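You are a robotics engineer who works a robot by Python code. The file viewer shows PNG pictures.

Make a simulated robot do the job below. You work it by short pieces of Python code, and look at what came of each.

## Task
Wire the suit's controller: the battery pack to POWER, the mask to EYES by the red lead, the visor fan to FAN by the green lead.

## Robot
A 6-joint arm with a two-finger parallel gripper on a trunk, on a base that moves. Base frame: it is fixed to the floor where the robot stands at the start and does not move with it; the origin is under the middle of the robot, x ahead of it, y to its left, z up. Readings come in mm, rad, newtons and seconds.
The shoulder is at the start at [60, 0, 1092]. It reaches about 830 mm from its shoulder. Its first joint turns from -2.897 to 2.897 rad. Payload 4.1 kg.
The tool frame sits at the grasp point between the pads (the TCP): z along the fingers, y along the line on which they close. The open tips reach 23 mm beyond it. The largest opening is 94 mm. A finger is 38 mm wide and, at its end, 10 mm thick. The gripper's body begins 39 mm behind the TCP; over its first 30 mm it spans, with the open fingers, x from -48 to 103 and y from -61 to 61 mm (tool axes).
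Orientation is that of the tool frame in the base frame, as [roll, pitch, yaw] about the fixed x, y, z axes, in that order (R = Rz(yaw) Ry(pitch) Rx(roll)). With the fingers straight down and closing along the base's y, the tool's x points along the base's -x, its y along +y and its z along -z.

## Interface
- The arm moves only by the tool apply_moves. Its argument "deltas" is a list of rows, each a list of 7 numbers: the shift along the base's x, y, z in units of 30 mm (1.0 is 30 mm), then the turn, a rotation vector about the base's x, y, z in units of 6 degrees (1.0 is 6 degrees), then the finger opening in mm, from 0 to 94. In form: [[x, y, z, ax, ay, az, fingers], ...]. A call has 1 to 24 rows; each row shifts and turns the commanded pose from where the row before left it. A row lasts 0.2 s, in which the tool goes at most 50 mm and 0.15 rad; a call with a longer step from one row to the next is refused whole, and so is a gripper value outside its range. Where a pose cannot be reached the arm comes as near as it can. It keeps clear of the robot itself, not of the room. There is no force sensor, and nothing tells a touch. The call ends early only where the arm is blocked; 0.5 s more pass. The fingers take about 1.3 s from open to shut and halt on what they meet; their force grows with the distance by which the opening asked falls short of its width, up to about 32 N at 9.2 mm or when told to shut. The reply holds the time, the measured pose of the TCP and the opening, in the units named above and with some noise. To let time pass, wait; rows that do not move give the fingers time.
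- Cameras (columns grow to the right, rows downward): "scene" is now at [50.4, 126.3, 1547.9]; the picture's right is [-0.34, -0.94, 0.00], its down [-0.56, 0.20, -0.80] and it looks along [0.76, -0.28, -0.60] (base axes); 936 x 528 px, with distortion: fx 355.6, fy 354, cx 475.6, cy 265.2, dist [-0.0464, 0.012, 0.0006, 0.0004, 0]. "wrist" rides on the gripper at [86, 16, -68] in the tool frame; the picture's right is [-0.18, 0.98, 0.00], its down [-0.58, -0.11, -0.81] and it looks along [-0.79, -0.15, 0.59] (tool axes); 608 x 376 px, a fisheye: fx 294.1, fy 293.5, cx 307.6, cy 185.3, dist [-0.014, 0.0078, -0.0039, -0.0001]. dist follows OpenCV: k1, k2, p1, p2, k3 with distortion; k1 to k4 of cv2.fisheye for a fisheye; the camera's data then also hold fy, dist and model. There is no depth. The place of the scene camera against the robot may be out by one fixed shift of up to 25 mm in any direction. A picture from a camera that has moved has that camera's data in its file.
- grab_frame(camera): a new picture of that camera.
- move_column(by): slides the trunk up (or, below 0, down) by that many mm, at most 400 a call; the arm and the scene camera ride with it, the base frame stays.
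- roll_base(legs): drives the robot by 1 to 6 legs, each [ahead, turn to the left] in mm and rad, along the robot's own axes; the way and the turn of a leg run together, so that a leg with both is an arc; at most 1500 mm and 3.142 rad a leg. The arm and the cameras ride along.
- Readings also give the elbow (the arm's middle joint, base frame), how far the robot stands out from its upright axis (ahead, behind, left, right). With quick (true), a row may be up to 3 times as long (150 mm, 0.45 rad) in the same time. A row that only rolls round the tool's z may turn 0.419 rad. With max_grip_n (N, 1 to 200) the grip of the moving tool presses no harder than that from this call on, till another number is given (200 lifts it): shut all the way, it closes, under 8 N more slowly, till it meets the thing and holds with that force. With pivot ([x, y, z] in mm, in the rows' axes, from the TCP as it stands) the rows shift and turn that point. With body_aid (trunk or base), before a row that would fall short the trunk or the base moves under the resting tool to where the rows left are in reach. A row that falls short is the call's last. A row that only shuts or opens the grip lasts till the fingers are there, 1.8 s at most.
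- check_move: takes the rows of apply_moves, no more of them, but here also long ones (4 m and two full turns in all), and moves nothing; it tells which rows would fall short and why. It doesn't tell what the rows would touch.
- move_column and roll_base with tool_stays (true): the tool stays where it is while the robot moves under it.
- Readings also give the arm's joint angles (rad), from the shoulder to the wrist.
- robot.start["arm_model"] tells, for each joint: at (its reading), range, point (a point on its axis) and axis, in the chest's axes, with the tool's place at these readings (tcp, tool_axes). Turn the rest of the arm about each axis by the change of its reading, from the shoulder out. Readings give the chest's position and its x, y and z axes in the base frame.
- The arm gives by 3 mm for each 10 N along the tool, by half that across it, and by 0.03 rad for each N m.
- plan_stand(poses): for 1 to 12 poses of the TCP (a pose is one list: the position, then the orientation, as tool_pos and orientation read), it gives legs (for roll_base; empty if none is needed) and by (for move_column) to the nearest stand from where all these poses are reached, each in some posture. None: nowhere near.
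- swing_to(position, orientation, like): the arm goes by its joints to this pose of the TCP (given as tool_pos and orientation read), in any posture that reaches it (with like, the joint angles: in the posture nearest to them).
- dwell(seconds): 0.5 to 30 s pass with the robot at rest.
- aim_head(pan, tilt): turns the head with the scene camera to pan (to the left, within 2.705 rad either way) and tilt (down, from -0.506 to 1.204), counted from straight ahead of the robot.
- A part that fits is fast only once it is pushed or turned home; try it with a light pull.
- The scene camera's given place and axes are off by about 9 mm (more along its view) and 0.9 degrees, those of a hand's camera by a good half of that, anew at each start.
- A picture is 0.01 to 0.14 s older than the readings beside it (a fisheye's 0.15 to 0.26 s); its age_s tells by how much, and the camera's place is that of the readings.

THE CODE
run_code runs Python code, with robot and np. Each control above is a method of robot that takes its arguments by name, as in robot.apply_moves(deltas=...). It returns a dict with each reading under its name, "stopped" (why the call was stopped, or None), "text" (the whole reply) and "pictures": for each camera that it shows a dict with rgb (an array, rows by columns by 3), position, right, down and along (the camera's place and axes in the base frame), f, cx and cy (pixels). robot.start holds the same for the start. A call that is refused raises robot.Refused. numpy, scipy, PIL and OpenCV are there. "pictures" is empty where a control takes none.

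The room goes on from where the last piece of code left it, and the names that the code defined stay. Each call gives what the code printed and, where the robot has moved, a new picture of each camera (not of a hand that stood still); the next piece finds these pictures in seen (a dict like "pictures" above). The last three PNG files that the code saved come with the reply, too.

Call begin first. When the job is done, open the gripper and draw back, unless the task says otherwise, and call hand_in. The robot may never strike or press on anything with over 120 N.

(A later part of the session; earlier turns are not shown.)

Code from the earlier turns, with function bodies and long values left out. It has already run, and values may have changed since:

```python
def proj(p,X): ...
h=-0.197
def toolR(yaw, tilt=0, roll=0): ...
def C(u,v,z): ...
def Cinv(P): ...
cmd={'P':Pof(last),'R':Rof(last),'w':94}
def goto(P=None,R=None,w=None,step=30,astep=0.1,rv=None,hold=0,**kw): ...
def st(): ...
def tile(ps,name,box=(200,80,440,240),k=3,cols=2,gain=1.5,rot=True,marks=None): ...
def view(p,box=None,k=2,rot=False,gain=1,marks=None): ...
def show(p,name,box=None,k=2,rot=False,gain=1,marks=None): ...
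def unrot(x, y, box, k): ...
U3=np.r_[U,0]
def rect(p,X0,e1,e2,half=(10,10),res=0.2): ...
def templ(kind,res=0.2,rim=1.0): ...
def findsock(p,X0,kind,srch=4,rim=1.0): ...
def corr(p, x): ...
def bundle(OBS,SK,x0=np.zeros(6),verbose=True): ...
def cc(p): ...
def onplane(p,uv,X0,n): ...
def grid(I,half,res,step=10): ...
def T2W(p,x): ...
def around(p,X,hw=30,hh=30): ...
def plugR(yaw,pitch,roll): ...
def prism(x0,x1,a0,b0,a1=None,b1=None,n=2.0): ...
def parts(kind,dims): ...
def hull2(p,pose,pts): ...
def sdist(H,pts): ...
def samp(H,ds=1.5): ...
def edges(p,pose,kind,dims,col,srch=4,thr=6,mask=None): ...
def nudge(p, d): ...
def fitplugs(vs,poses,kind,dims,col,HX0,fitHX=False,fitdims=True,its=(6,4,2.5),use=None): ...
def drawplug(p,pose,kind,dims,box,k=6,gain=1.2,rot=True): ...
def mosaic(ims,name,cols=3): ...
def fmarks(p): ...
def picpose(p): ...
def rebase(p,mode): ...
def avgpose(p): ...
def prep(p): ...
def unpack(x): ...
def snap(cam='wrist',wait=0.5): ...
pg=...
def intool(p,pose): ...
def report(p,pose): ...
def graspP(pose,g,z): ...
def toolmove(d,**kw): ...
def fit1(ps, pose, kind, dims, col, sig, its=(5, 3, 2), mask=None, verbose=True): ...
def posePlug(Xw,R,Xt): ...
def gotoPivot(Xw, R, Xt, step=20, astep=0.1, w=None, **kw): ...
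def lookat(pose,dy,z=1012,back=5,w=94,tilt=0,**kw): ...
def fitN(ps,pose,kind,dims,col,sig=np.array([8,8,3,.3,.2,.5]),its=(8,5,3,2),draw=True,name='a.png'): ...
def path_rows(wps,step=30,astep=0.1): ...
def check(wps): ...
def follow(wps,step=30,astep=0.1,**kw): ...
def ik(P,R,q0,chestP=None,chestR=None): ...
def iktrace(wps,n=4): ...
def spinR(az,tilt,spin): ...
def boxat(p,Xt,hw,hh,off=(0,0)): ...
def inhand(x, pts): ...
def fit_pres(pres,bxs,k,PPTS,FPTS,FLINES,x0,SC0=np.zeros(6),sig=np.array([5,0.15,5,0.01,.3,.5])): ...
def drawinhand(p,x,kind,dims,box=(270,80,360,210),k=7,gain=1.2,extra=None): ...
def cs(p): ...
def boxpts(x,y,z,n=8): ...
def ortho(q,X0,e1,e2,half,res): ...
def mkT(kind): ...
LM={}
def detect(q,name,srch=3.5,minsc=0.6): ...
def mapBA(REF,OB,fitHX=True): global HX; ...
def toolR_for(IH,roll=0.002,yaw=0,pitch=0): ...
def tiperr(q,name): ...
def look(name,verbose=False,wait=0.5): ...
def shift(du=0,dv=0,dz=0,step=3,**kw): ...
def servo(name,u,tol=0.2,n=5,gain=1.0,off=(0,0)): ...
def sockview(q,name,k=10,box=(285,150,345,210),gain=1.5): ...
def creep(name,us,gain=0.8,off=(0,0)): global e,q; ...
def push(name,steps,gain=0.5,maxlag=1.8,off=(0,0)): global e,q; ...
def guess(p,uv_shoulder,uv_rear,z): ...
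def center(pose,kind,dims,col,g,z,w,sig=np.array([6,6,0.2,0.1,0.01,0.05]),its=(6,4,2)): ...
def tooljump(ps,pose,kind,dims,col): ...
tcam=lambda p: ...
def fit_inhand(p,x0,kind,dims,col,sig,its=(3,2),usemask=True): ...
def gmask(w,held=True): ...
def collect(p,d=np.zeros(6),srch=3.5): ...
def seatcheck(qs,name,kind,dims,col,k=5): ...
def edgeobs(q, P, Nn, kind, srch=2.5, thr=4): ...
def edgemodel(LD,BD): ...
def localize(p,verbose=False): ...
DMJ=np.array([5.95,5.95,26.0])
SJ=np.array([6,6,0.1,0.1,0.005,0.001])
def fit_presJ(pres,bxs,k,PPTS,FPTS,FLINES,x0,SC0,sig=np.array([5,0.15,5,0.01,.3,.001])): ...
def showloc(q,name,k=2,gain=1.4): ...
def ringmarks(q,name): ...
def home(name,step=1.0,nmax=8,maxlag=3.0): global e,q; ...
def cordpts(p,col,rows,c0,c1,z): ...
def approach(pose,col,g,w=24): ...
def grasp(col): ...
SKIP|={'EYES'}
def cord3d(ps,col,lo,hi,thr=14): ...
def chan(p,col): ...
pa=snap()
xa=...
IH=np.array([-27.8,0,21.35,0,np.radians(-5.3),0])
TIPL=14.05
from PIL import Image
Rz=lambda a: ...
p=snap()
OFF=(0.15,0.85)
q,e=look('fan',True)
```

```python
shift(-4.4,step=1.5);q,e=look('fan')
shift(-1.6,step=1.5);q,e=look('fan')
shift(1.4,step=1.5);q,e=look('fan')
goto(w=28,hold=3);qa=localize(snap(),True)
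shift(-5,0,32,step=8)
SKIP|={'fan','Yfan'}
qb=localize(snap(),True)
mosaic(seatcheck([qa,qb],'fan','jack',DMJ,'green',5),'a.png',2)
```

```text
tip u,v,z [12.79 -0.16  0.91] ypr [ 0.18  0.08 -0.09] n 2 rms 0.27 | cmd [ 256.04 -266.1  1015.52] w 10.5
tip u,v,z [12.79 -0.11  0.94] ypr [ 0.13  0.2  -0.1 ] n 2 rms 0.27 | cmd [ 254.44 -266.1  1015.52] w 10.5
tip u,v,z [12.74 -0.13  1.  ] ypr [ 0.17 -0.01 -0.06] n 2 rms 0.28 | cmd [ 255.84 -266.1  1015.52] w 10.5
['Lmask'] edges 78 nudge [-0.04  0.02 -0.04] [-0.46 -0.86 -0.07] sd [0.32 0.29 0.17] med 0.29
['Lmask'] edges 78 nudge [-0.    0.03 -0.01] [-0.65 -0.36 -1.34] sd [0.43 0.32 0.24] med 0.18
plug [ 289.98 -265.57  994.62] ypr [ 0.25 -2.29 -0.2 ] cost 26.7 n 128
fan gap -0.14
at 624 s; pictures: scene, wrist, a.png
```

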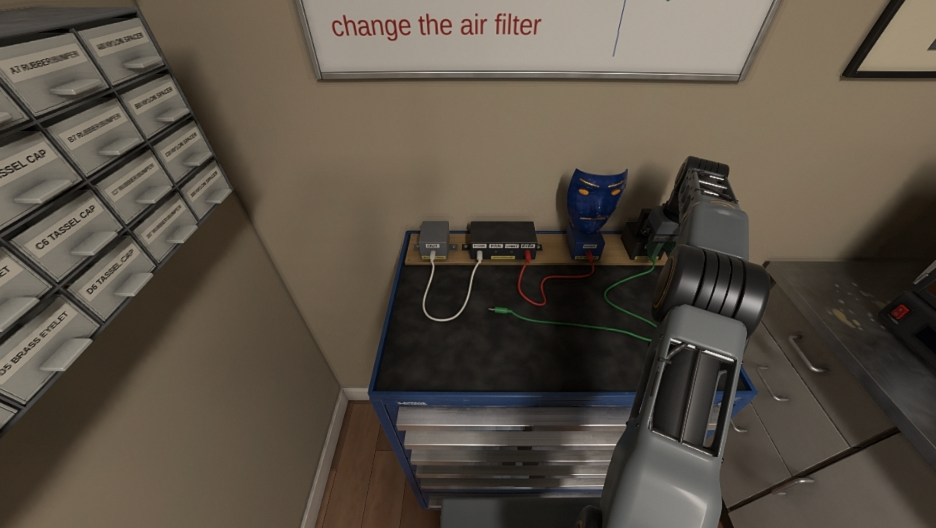

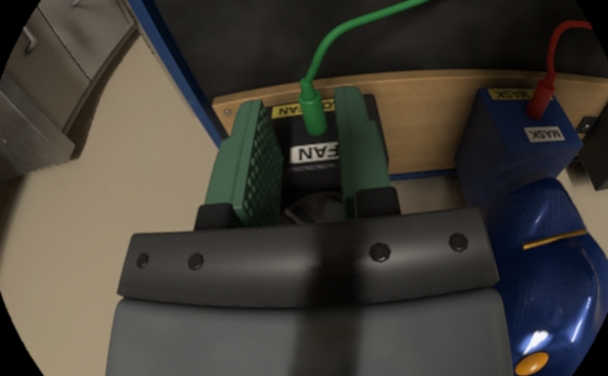

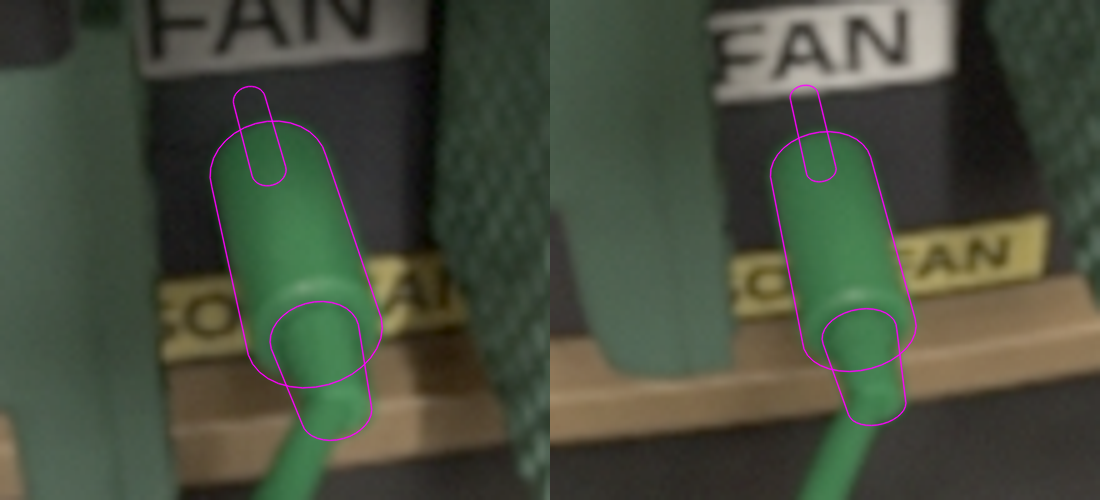

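```python
print(Cinv(pg[1][:3]),np.degrees(pg[1][3:]-[h,0,0]))
shift(-40,0,40,step=15)
follow([(C(160,-200,1110),toolR(h+0.2)),(C(140,70,1090),toolR(h+1.0))],step=28,astep=0.12)
g2=pg[1].copy()
vs=[lookat(g2,dy,z=1024,w=62) for dy in (-0.7,0,0.55)]
mosaic([view(v_,(200,30,420,230),2,True,1.4) for v_ in vs],'a.png',3)
```

```text
[139.84 104.48 965.04] [83.1   0.72  4.57]
at 634 s; pictures: scene, wrist, a.png
```

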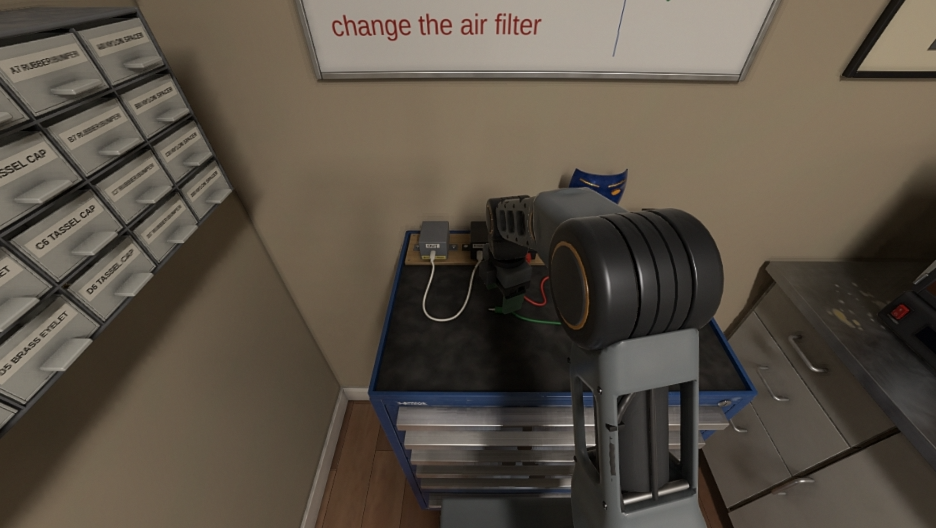

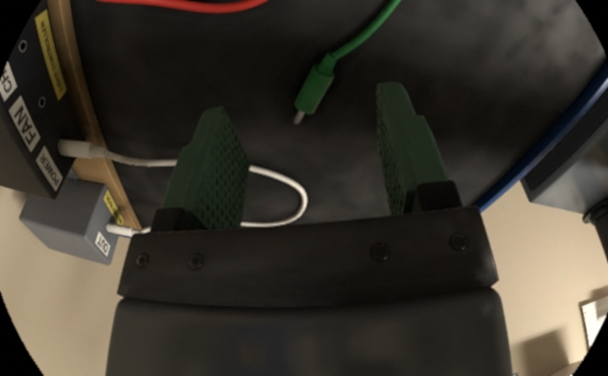

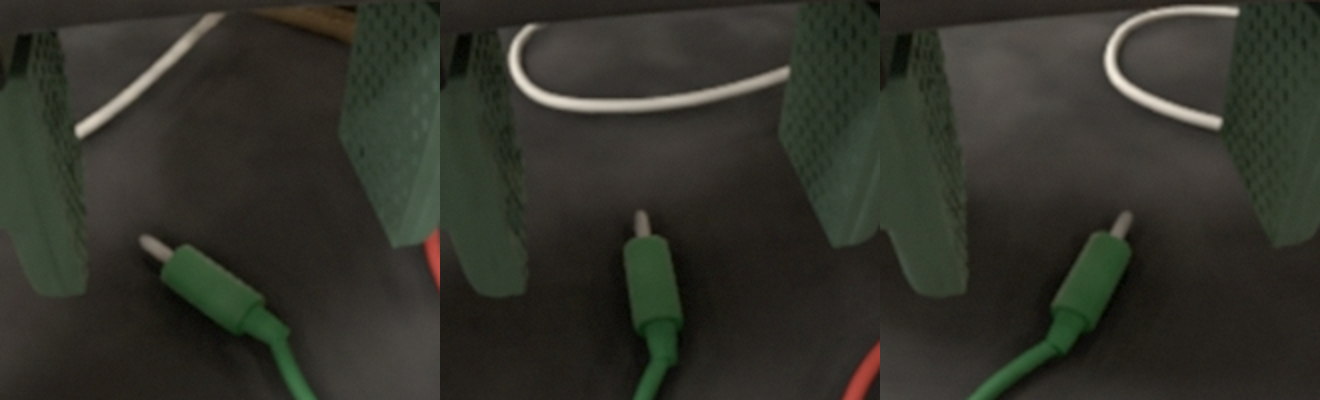

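```python
g2,_=fitN(vs,g2,'jack',DMJ,'green',name='b.png')
print(SJ)
assert abs(g2[2]-965)<2.5
pa=approach(g2,'green',5)
xa=fit_inhand(pa,np.array([-24,0,17.35,0,0,0.]),'jack',DMJ,'green',np.array([3,2,.05,.05,.002,.001]),usemask=False)
Image.fromarray(np.ascontiguousarray(drawinhand(pa,xa,'jack',DMJ,k=6,gain=1.5))).save('a.png')
```

```text
plug [139.71 103.85 967.51] ypr [81.27 -1.34 17.57] cost 21.6 n 249
[6.   6.   0.1  0.1  0.01 0.  ]
Traceback (most recent call last):
  File "code111", line 3, in <module>
    assert abs(g2[2]-965)<2.5
           ^^^^^^^^^^^^^^^^^^
AssertionError
at 634 s; pictures: b.png
```

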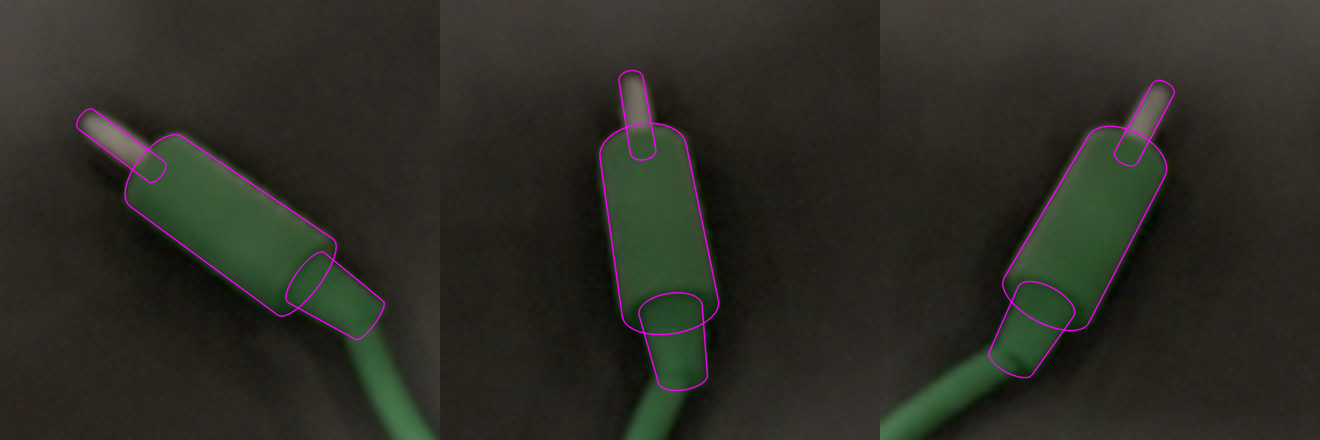

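```python
g2[4]=0
pa=approach(g2,'green',5)
xa=fit_inhand(pa,np.array([-24,0,17.35,0,0,0.]),'jack',DMJ,'green',np.array([3,2,.05,.05,.002,.001]),usemask=False)
Image.fromarray(np.ascontiguousarray(drawinhand(pa,xa,'jack',DMJ,k=6,gain=1.5))).save('a.png')
```

```text
plug [139.88 105.03 965.43] ypr [81.17 -0.11 -0.  ] cost 8.6 n 83
shoulder in tool [-21.35   2.91  36.39] yaw,pitch,roll in hand [ 0.09 -0.61 -0.04]
plug [140.02 104.31 965.45] ypr [81.2  -0.18  0.  ] cost 8.5 n 82
shoulder in tool [-24.04   0.38  25.03] yaw,pitch,roll in hand [ 0.12 -0.66  0.03]
cmd z 986.0 read 985.9 px [309.63 149.05]
cmd z 985.0 read 985.5 px [309.5  150.65]
cmd z 984.0 read 983.5 px [309.37 152.32]
cmd z 983.0 read 983.5 px [309.4  152.02]
cmd z 982.0 read 983.2 px [308.61 152.86]
cmd z 981.0 read 983.6 px [308.94 153.25]
cmd z 980.0 read 983.6 px [308.99 153.24]
in hand [-23.71  -0.33  17.34] [ 0.36 -0.03  0.  ] n 81 cost 13.8
at 646 s; pictures: scene, wrist, a.png
```

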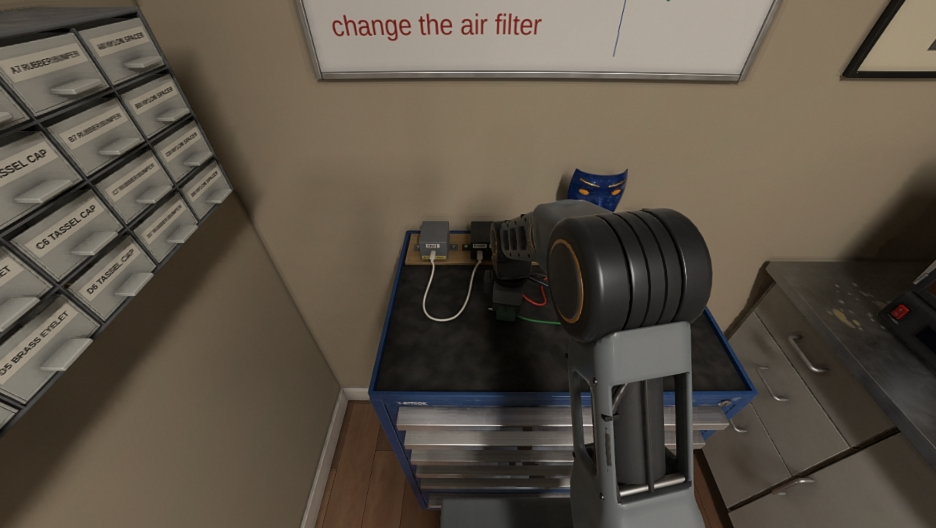

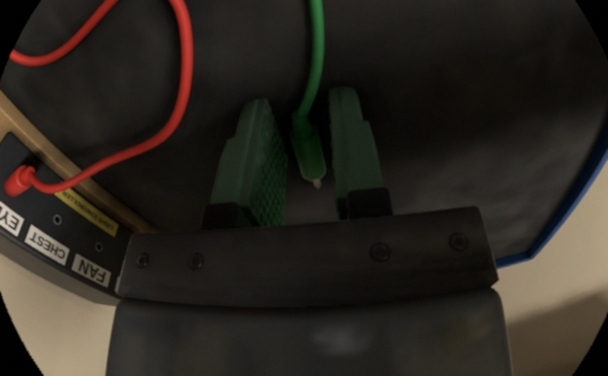

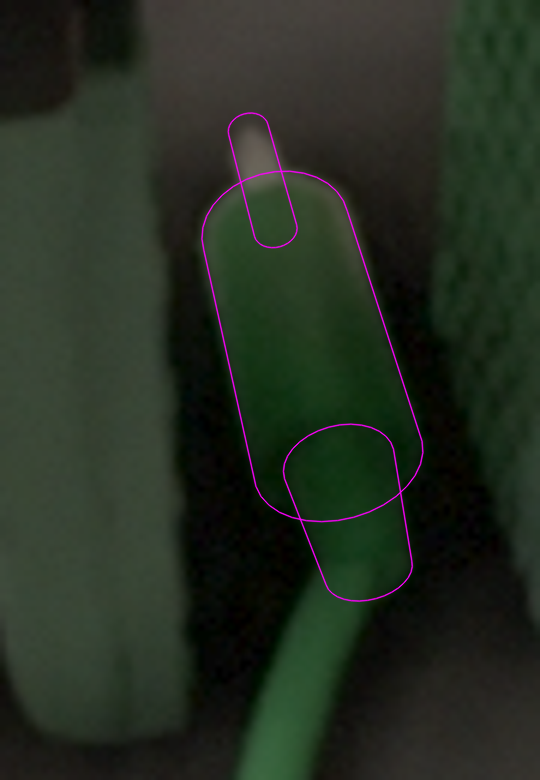

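```python
shift(0,0,1.8,step=1);pa=snap();st()
xa=fit_inhand(pa,np.array([-24,0,17.35,0,0,0.]),'jack',DMJ,'green',np.array([3,2,.05,.05,.002,.001]),usemask=False)
pb,hold_ref=grasp('green')
IH=np.array([xa[0],0,17.35,0,0,0.])
Image.fromarray(np.ascontiguousarray(np.hstack([drawinhand(pb,IH,'jack',DMJ,k=6,gain=1.5),drawinhand(hold_ref,IH,'jack',DMJ,k=6,gain=1.5)]))).save('a.png')
```

```text
t 647.1 cab [135.2   80.82 982.7 ] err [ 2.9   1.19 -0.3 ] [ 0.35 -0.03 -0.37] w 23.6 q [-0.175, 0.487, 0.0, 1.791, 0.009, 0.862, -1.244]
in hand [-23.74  -0.2   17.34] [ 0.41 -0.03 -0.  ] n 81 cost 16.8
t 649.8 cab [134.98  79.86 983.4 ] err [2.5  0.29 0.4 ] [ 0.28 -0.07 -0.26] w 10.6 q [-0.173, 0.487, 0.0, 1.791, 0.007, 0.862, -1.246]
t 652.6 cab [ 135.06   81.51 1008.3 ] err [2.9  1.89 0.3 ] [ 0.28 -0.07 -0.26] w 10.6 q [-0.176, 0.445, 0.0, 1.773, 0.007, 0.922, -1.243]
at 653 s; pictures: scene, wrist, a.png
```

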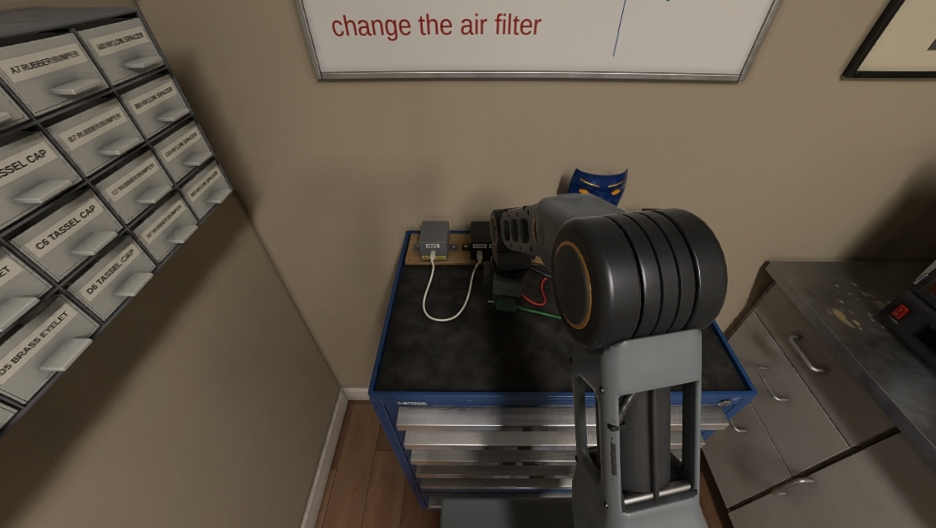

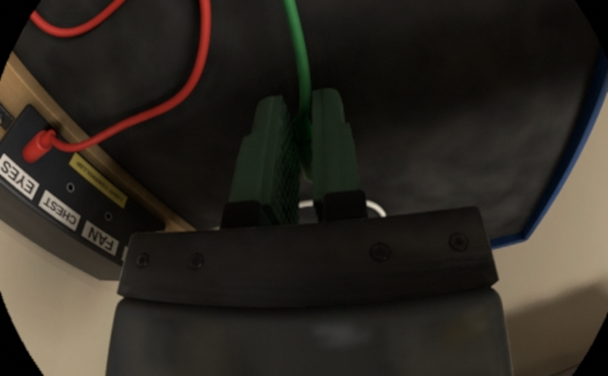

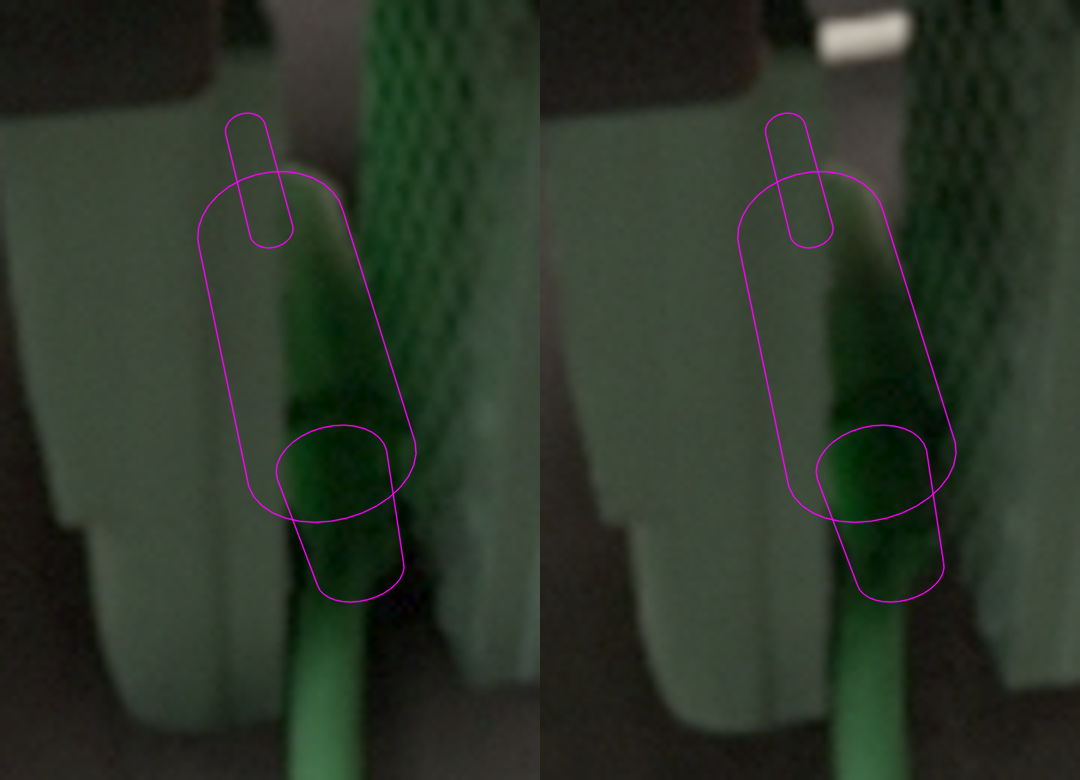

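```python
Rins=toolR_for(IH,roll=0);XTIP=inhand(IH,(TIPL,0,0));Pf=LM['FAN'][0]-U3*14-Rins@XTIP;print(Cinv(Pf))
wps=[(C(110,125,1030),Rz(80)@Rins),(C(110,160,1045),Rz(55)@Rins),(C(150,150,1050),Rz(20)@Rins),(C(185,105,1045),Rins)]
print(check(wps+[(Pf,Rins),(Pf+U3*33,Rins)]))
follow(wps,step=12,astep=0.08);st()
p=snap();q=localize(p,True)
s=snap('scene');show(s,'a.png',(400,160,790,420),3,gain=1.4)
Image.fromarray(np.ascontiguousarray(drawinhand(p,IH,'jack',DMJ,k=6,gain=1.5))).save('b.png')
```

```text
[ 238.63   98.13 1012.78]
every row is in reach
t 657.8 cab [ 188.18  106.08 1044.8 ] err [ 3.33  0.44 -0.2 ] [ 0.08 -0.37 -0.38] w 10.6 q [-0.206, 0.559, 0.0, 1.473, 0.002, 1.107, 0.213]
['Lbat', 'Lmask', 'scL'] edges 88 nudge [ 0.05 -0.11  0.  ] [-0.54  0.12 -0.17] sd [0.31 0.31 0.29] med 0.24
at 659 s; pictures: scene, wrist, a.png, b.png
```

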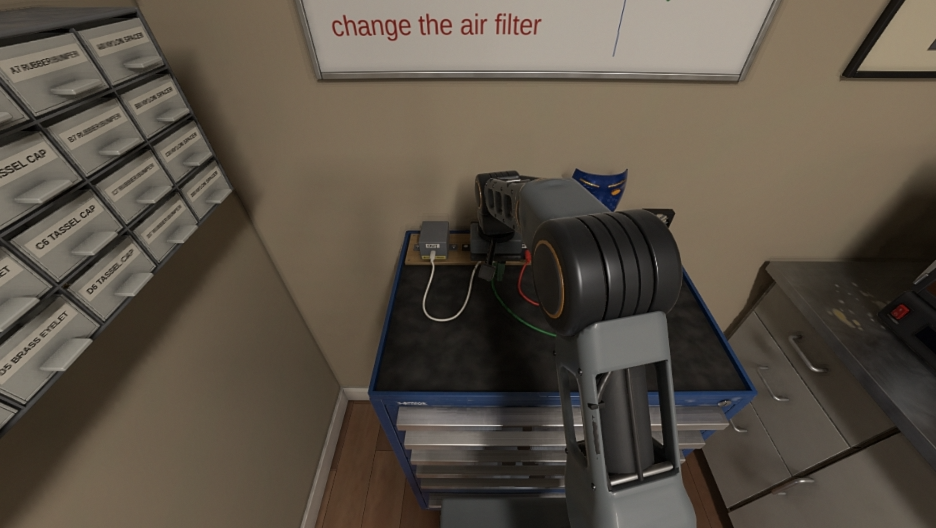

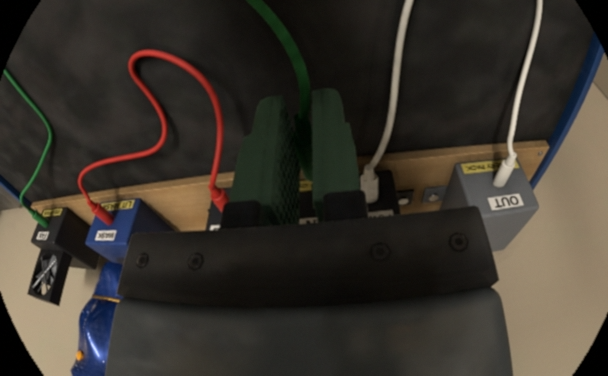

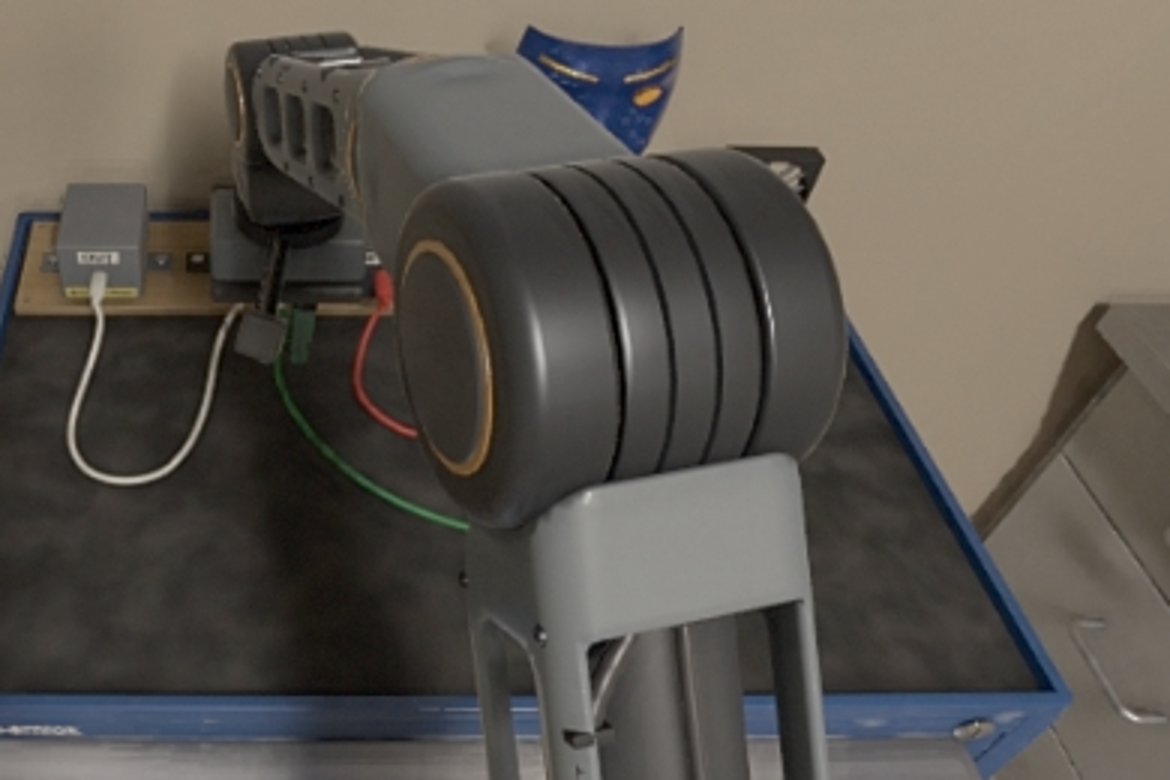

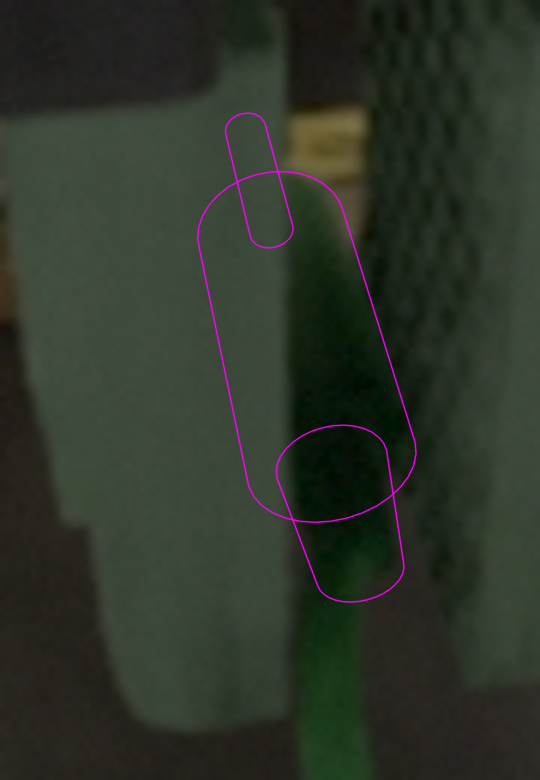

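```python
OFF=(0.1,0.85)
follow([(C(215,98.1,1020),Rins),(Pf-U3*4,Rins)],step=10)
q,e=servo('FAN',-8,tol=0.3,n=2,off=OFF);q,e=look('FAN',True);showloc(q,'b.png');p=q
Image.fromarray(np.ascontiguousarray(drawinhand(p,IH,'jack',DMJ,k=6,gain=1.7))).save('a.png')
toolmove((0,8,0));q1,e1=look('FAN',True)
c=proj(q1,LM['FAN'][0]).astype(int);box=(c[0]-25,c[1]-25,c[0]+25,c[1]+25);print(c)
Image.fromarray(np.hstack([view(q1,box,12,True,2.0),view(q1,box,12,True,2.0,ringmarks(q1,'FAN'))])).save('c.png')
```

```text
['Lbat', 'Lmask', 'scL'] edges 102 nudge [ 0.03 -0.04  0.08] [ 0.34 -0.12  0.19] sd [0.15 0.24 0.11] med 0.22
tip u,v,z [-14.81   0.99  -0.14] ypr [-0.25  0.36  0.16] n 3 rms 0.22 | cmd [ 234.63   98.13 1012.78] w 10.6
tip u,v,z [-7.24  0.4   1.16] ypr [-0.2   0.37  0.19] n 3 rms 0.22 | cmd [ 241.44   97.24 1013.77] w 10.6
['Lbat', 'Lmask', 'scL'] edges 118 nudge [ 0.03 -0.16  0.05] [-0.59  0.51  0.02] sd [0.16 0.25 0.1 ] med 0.21
tip u,v,z [-7.22  0.45  1.19] ypr [-0.21  0.37  0.18] n 3 rms 0.21 | cmd [ 240.67   96.95 1013.46] w 10.6
['Lbat', 'Lmask', 'scL'] edges 114 nudge [-0.02 -0.11 -0.01] [ 0.8  -0.54 -0.4 ] sd [0.17 0.24 0.1 ] med 0.2
tip u,v,z [-9.04  7.69  0.92] ypr [-0.24  0.36  0.18] n 3 rms 0.2 | cmd [ 240.67  104.95 1013.46] w 10.6
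[307 197]
at 664 s; pictures: scene, wrist, b.png, a.png, c.png
```

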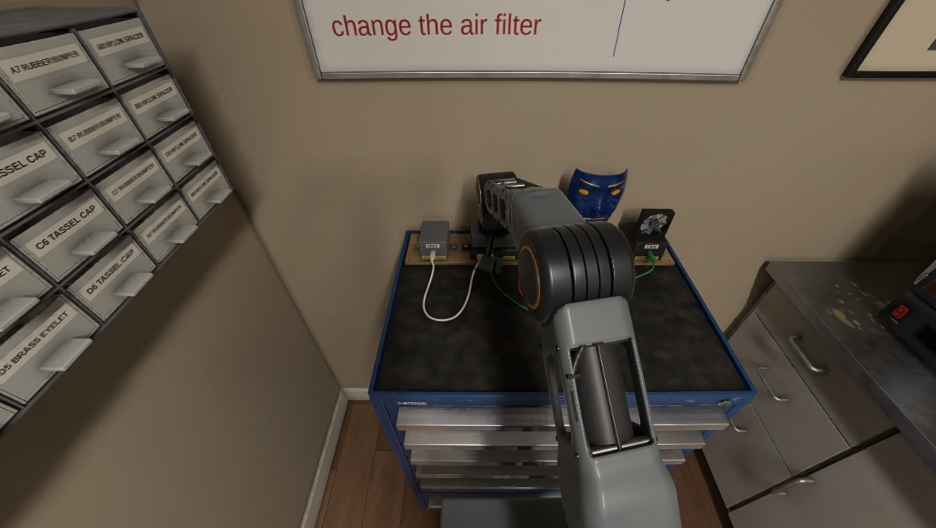

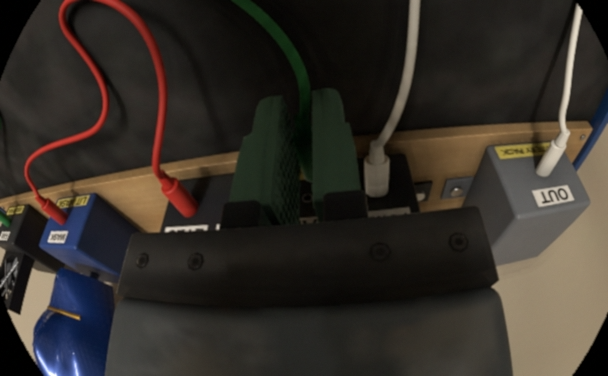

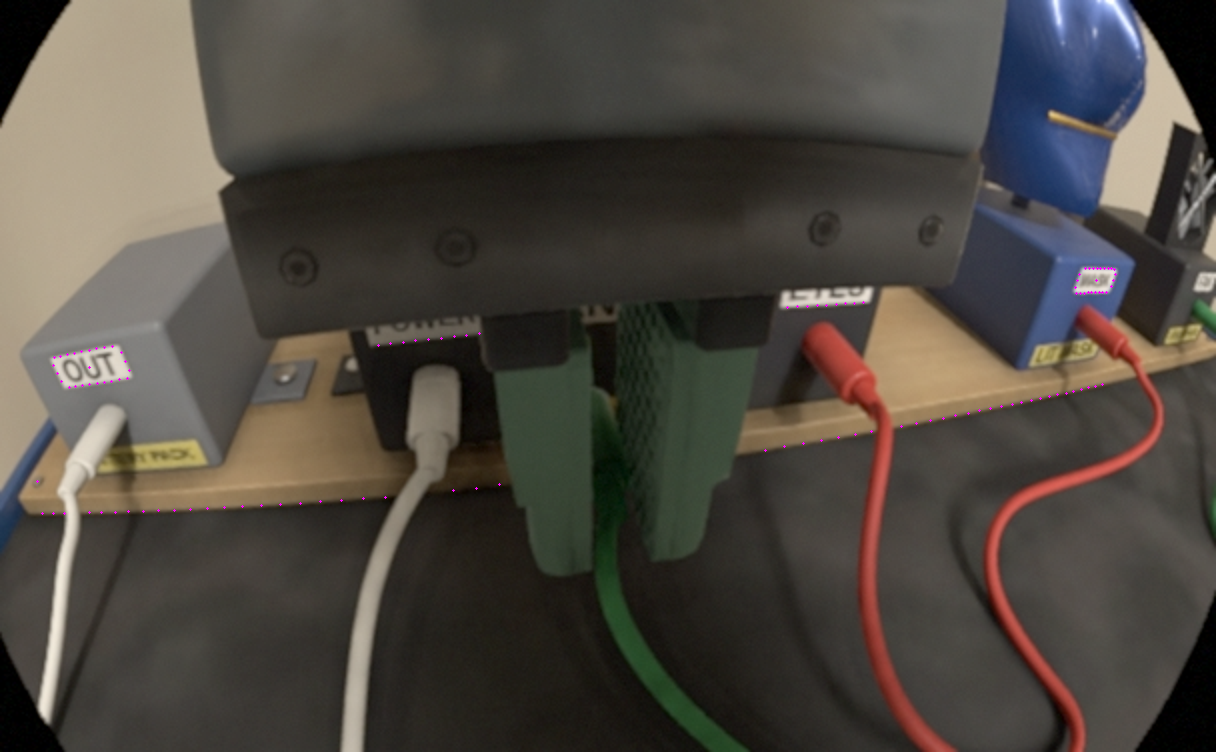

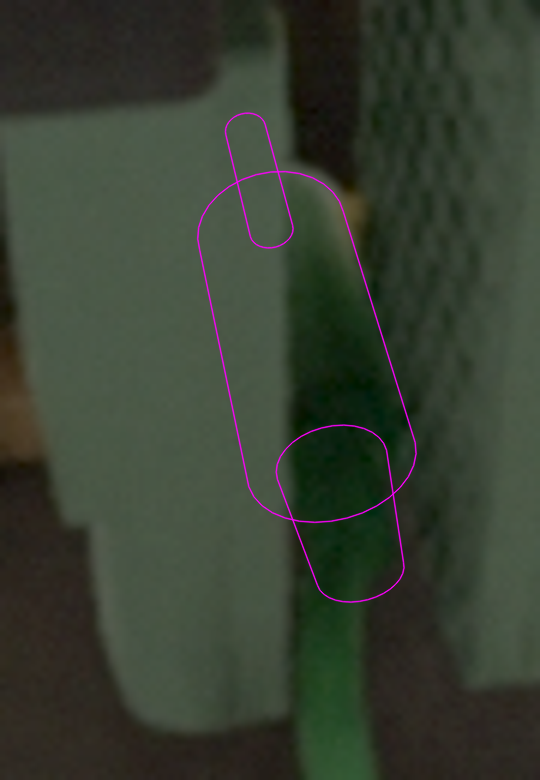

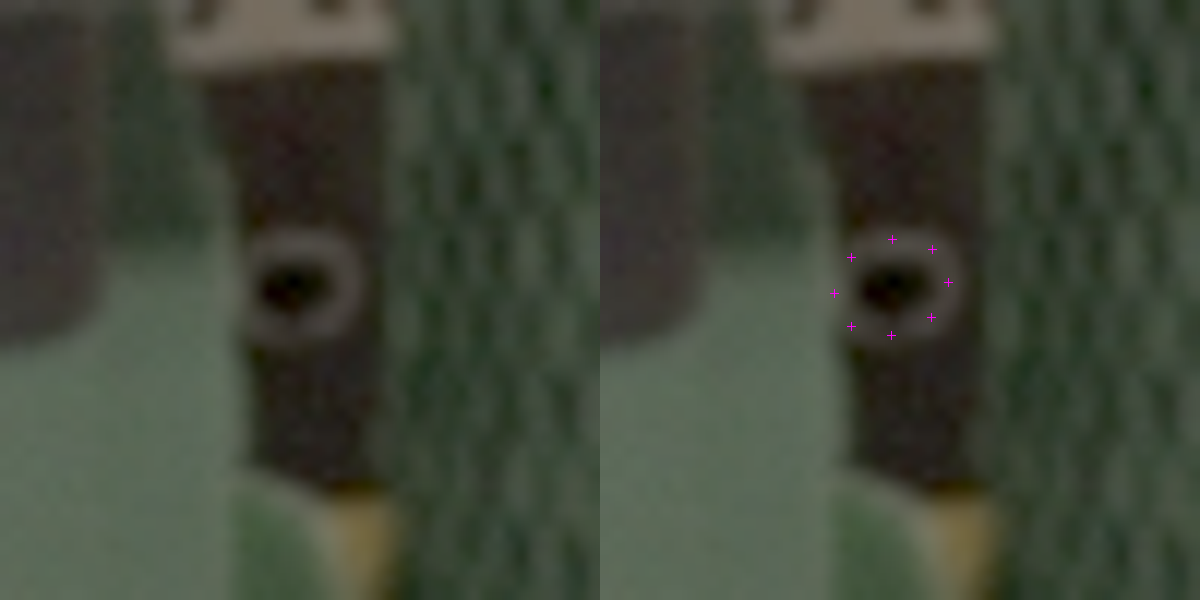

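```python
OFF=(0.1,0.62)
toolmove((0,-8,0));q,e=look('FAN',True)
creep('FAN',[-5.5,-3.4,-1.6],gain=0.6,off=OFF)
o1=push('FAN',[1.5]*4,gain=0.3,off=OFF,maxlag=1.8)
Image.fromarray(np.ascontiguousarray(np.hstack([drawinhand(p,IH,'jack',DMJ,k=6,gain=1.7),drawinhand(q,IH,'jack',DMJ,k=6,gain=1.7)]))).save('a.png')
```

```text
['Lbat', 'Lmask', 'scL'] edges 118 nudge [-0.02 -0.18  0.04] [0.1  0.93 0.08] sd [0.17 0.25 0.1 ] med 0.2
tip u,v,z [-9.09 -0.13  0.59] ypr [-0.21  0.4   0.18] n 3 rms 0.2 | cmd [ 240.67   96.95 1013.46] w 10.6
tip u,v,z [-5.27  0.2   0.35] ypr [-0.23  0.34  0.17] n 3 rms 0.19 | cmd [ 244.26   97.09 1013.48] w 10.6
tip u,v,z [-3.24  0.32  1.16] ypr [-0.24  0.32  0.16] n 3 rms 0.2 | cmd [ 246.13   97.02 1013.64] w 10.6
tip u,v,z [-1.6   0.5   0.26] ypr [-0.24  0.33  0.17] n 3 rms 0.18 | cmd [ 247.77   96.89 1013.32] w 10.6
tip u,v,z [-0.04  0.7   0.75] ypr [-0.24  0.33  0.16] n 3 rms 0.22 | cmd [ 249.27   96.77 1013.43] w 10.6
   lag -0.05
tip u,v,z [1.2  0.06 0.81] ypr [-0.2   0.38  0.18] n 3 rms 0.17 | cmd [ 250.77   96.59 1013.39] w 10.6
   lag 0.2
tip u,v,z [2.86 0.13 0.79] ypr [-0.25  0.28  0.15] n 3 rms 0.24 | cmd [ 252.27   96.61 1013.33] w 10.6
   lag 0.04
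tip u,v,z [4.67 0.06 0.8 ] ypr [-0.26  0.3   0.15] n 3 rms 0.22 | cmd [ 253.77   96.6  1013.28] w 10.6
   lag -0.27
at 673 s; pictures: scene, wrist, a.png
```

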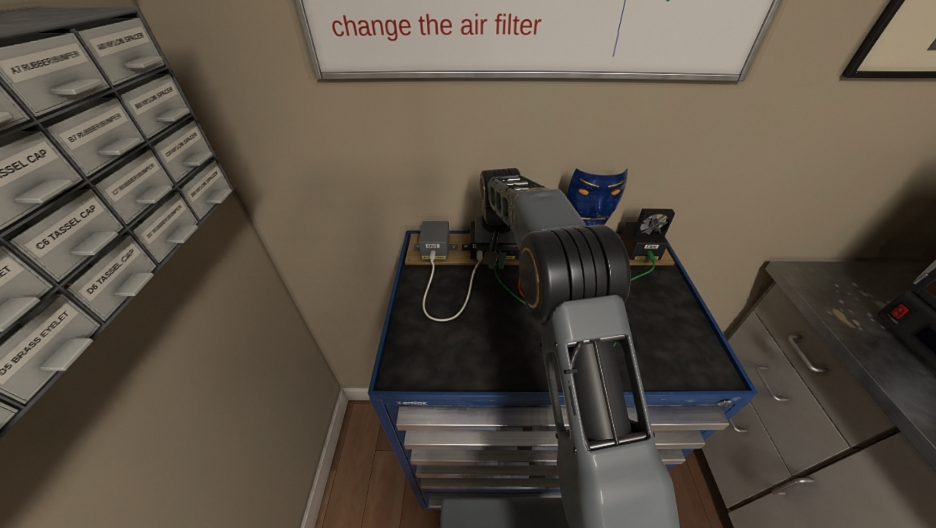

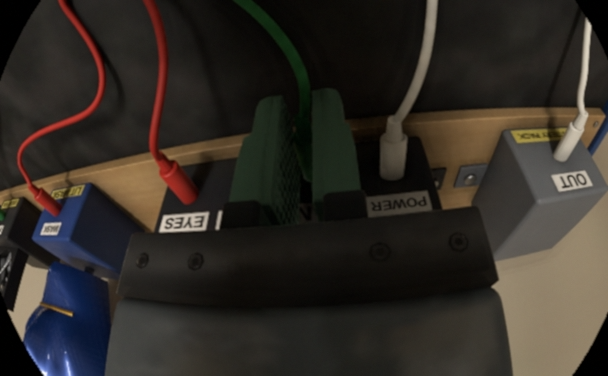

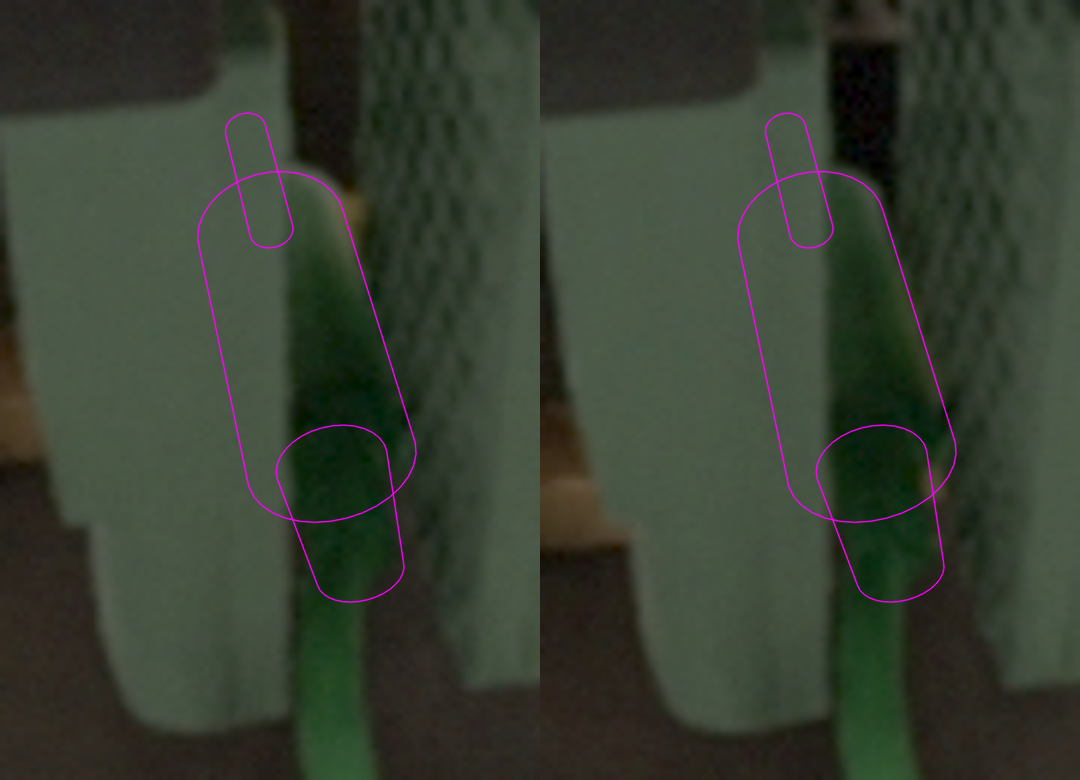

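```python
c_free=cmd['P']@U3-e[0]
o2=push('FAN',[1.5]*6,gain=0,maxlag=2.4)
o3=home('FAN',maxlag=2.0)
print('total lag',cmd['P']@U3-e[0]-c_free)
Image.fromarray(np.ascontiguousarray(np.hstack([drawinhand(p,IH,'jack',DMJ,k=6,gain=1.7),drawinhand(q,IH,'jack',DMJ,k=6,gain=1.7)]))).save('a.png')
```

```text
tip u,v,z [5.89 0.09 0.82] ypr [-0.27  0.3   0.14] n 3 rms 0.21 | cmd [ 255.27   96.6  1013.28] w 10.6
   lag 0.28
tip u,v,z [6.64 0.08 0.84] ypr [-0.26  0.1   0.13] n 3 rms 0.21 | cmd [ 256.77   96.6  1013.28] w 10.6
   lag 1.03
tip u,v,z [7.35 0.07 0.82] ypr [-0.27  0.05  0.12] n 3 rms 0.19 | cmd [ 258.27   96.6  1013.28] w 10.6
   lag 1.82
tip u,v,z [8.32 0.08 0.81] ypr [-0.27 -0.02  0.12] n 3 rms 0.2 | cmd [ 259.77   96.6  1013.28] w 10.6
   lag 2.35
tip u,v,z [8.75 0.08 0.81] ypr [-0.28 -0.13  0.11] n 3 rms 0.27 | cmd [ 261.27   96.6  1013.28] w 10.6
   lag 3.42
tip u,v,z [11.5   0.08  0.86] ypr [-0.26  0.09  0.14] n 3 rms 0.31 | cmd [ 262.27   96.6  1013.28] w 10.6
   lag -1.75
tip u,v,z [11.91  0.09  0.84] ypr [-0.27 -0.06  0.12] n 3 rms 0.26 | cmd [ 263.27   96.6  1013.28] w 10.6
   lag -1.16
tip u,v,z [12.1   0.08  0.85] ypr [-0.26 -0.07  0.13] n 3 rms 0.29 | cmd [ 264.27   96.6  1013.28] w 10.6
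   lag -0.35
tip u,v,z [12.67  0.07  0.84] ypr [-0.17 -0.17  0.18] n 3 rms 0.28 | cmd [ 265.27   96.6  1013.28] w 10.6
   lag 0.08
tip u,v,z [12.7   0.03  0.81] ypr [-0.24 -0.37  0.12] n 3 rms 0.26 | cmd [ 266.27   96.6  1013.28] w 10.6
   lag 1.05
tip u,v,z [12.72  0.04  0.8 ] ypr [-0.25 -0.38  0.11] n 3 rms 0.27 | cmd [ 267.27   96.6  1013.28] w 10.6
   lag 2.04
total lag 5.456582429467744
at 684 s; pictures: scene, wrist, a.png
```

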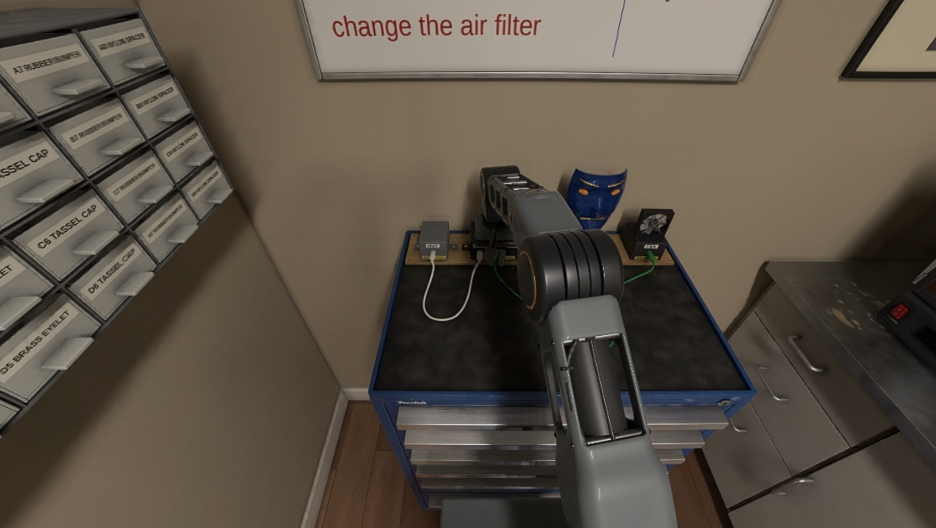

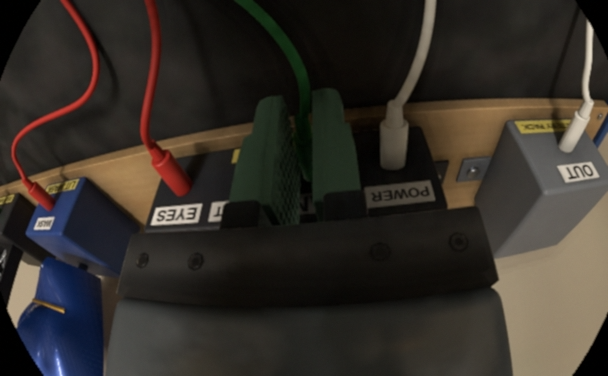

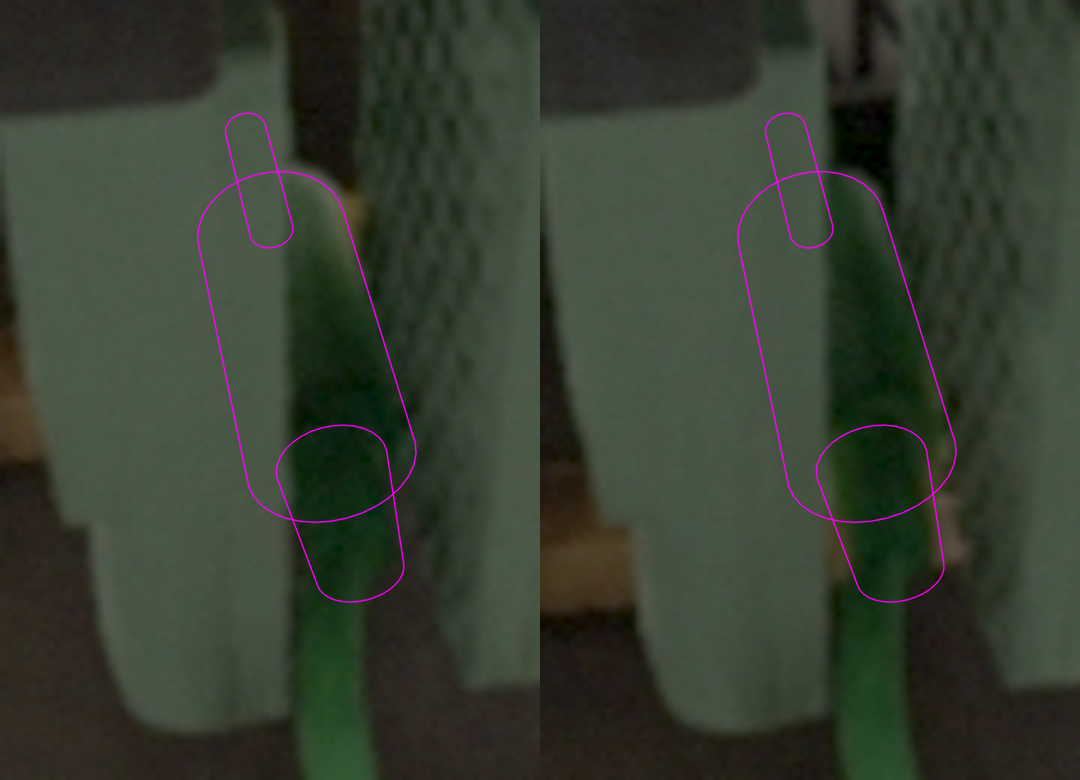

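```python
shift(-5.2,step=1.5);q,e=look('FAN')
shift(-1.7,step=1.5);q,e=look('FAN')
shift(1.5,step=1.5);q,e=look('FAN')
goto(w=24,hold=3);qa=localize(snap(),True)
shift(-5,0,32,step=8)
SKIP|={'FAN','Yctl'}
qb=localize(snap(),True)
mosaic(seatcheck([qa,qb],'FAN','jack',DMJ,'green',5),'a.png',2)
```

```text
tip u,v,z [12.71  0.04  0.85] ypr [-0.25  0.27  0.16] n 3 rms 0.3 | cmd [ 262.07   96.6  1013.28] w 10.6
tip u,v,z [12.71  0.05  0.86] ypr [-0.25  0.39  0.16] n 3 rms 0.31 | cmd [ 260.37   96.6  1013.28] w 10.6
tip u,v,z [12.71  0.04  0.85] ypr [-0.25  0.3   0.15] n 3 rms 0.34 | cmd [ 261.87   96.6  1013.28] w 10.6
['Lbat', 'Lmask'] edges 151 nudge [0.02 0.01 0.04] [-0.37  0.19 -0.59] sd [0.11 0.18 0.08] med 0.31
['Lbat', 'Lmask', 'scL'] edges 150 nudge [ 0.03 -0.03  0.01] [-0.51  0.3   0.35] sd [0.12 0.19 0.08] med 0.22
plug [290.21  98.43 996.03] ypr [-0.25 -1.99  0.07] cost 19.3 n 153
FAN gap 0.22
at 691 s; pictures: scene, wrist, a.png
```

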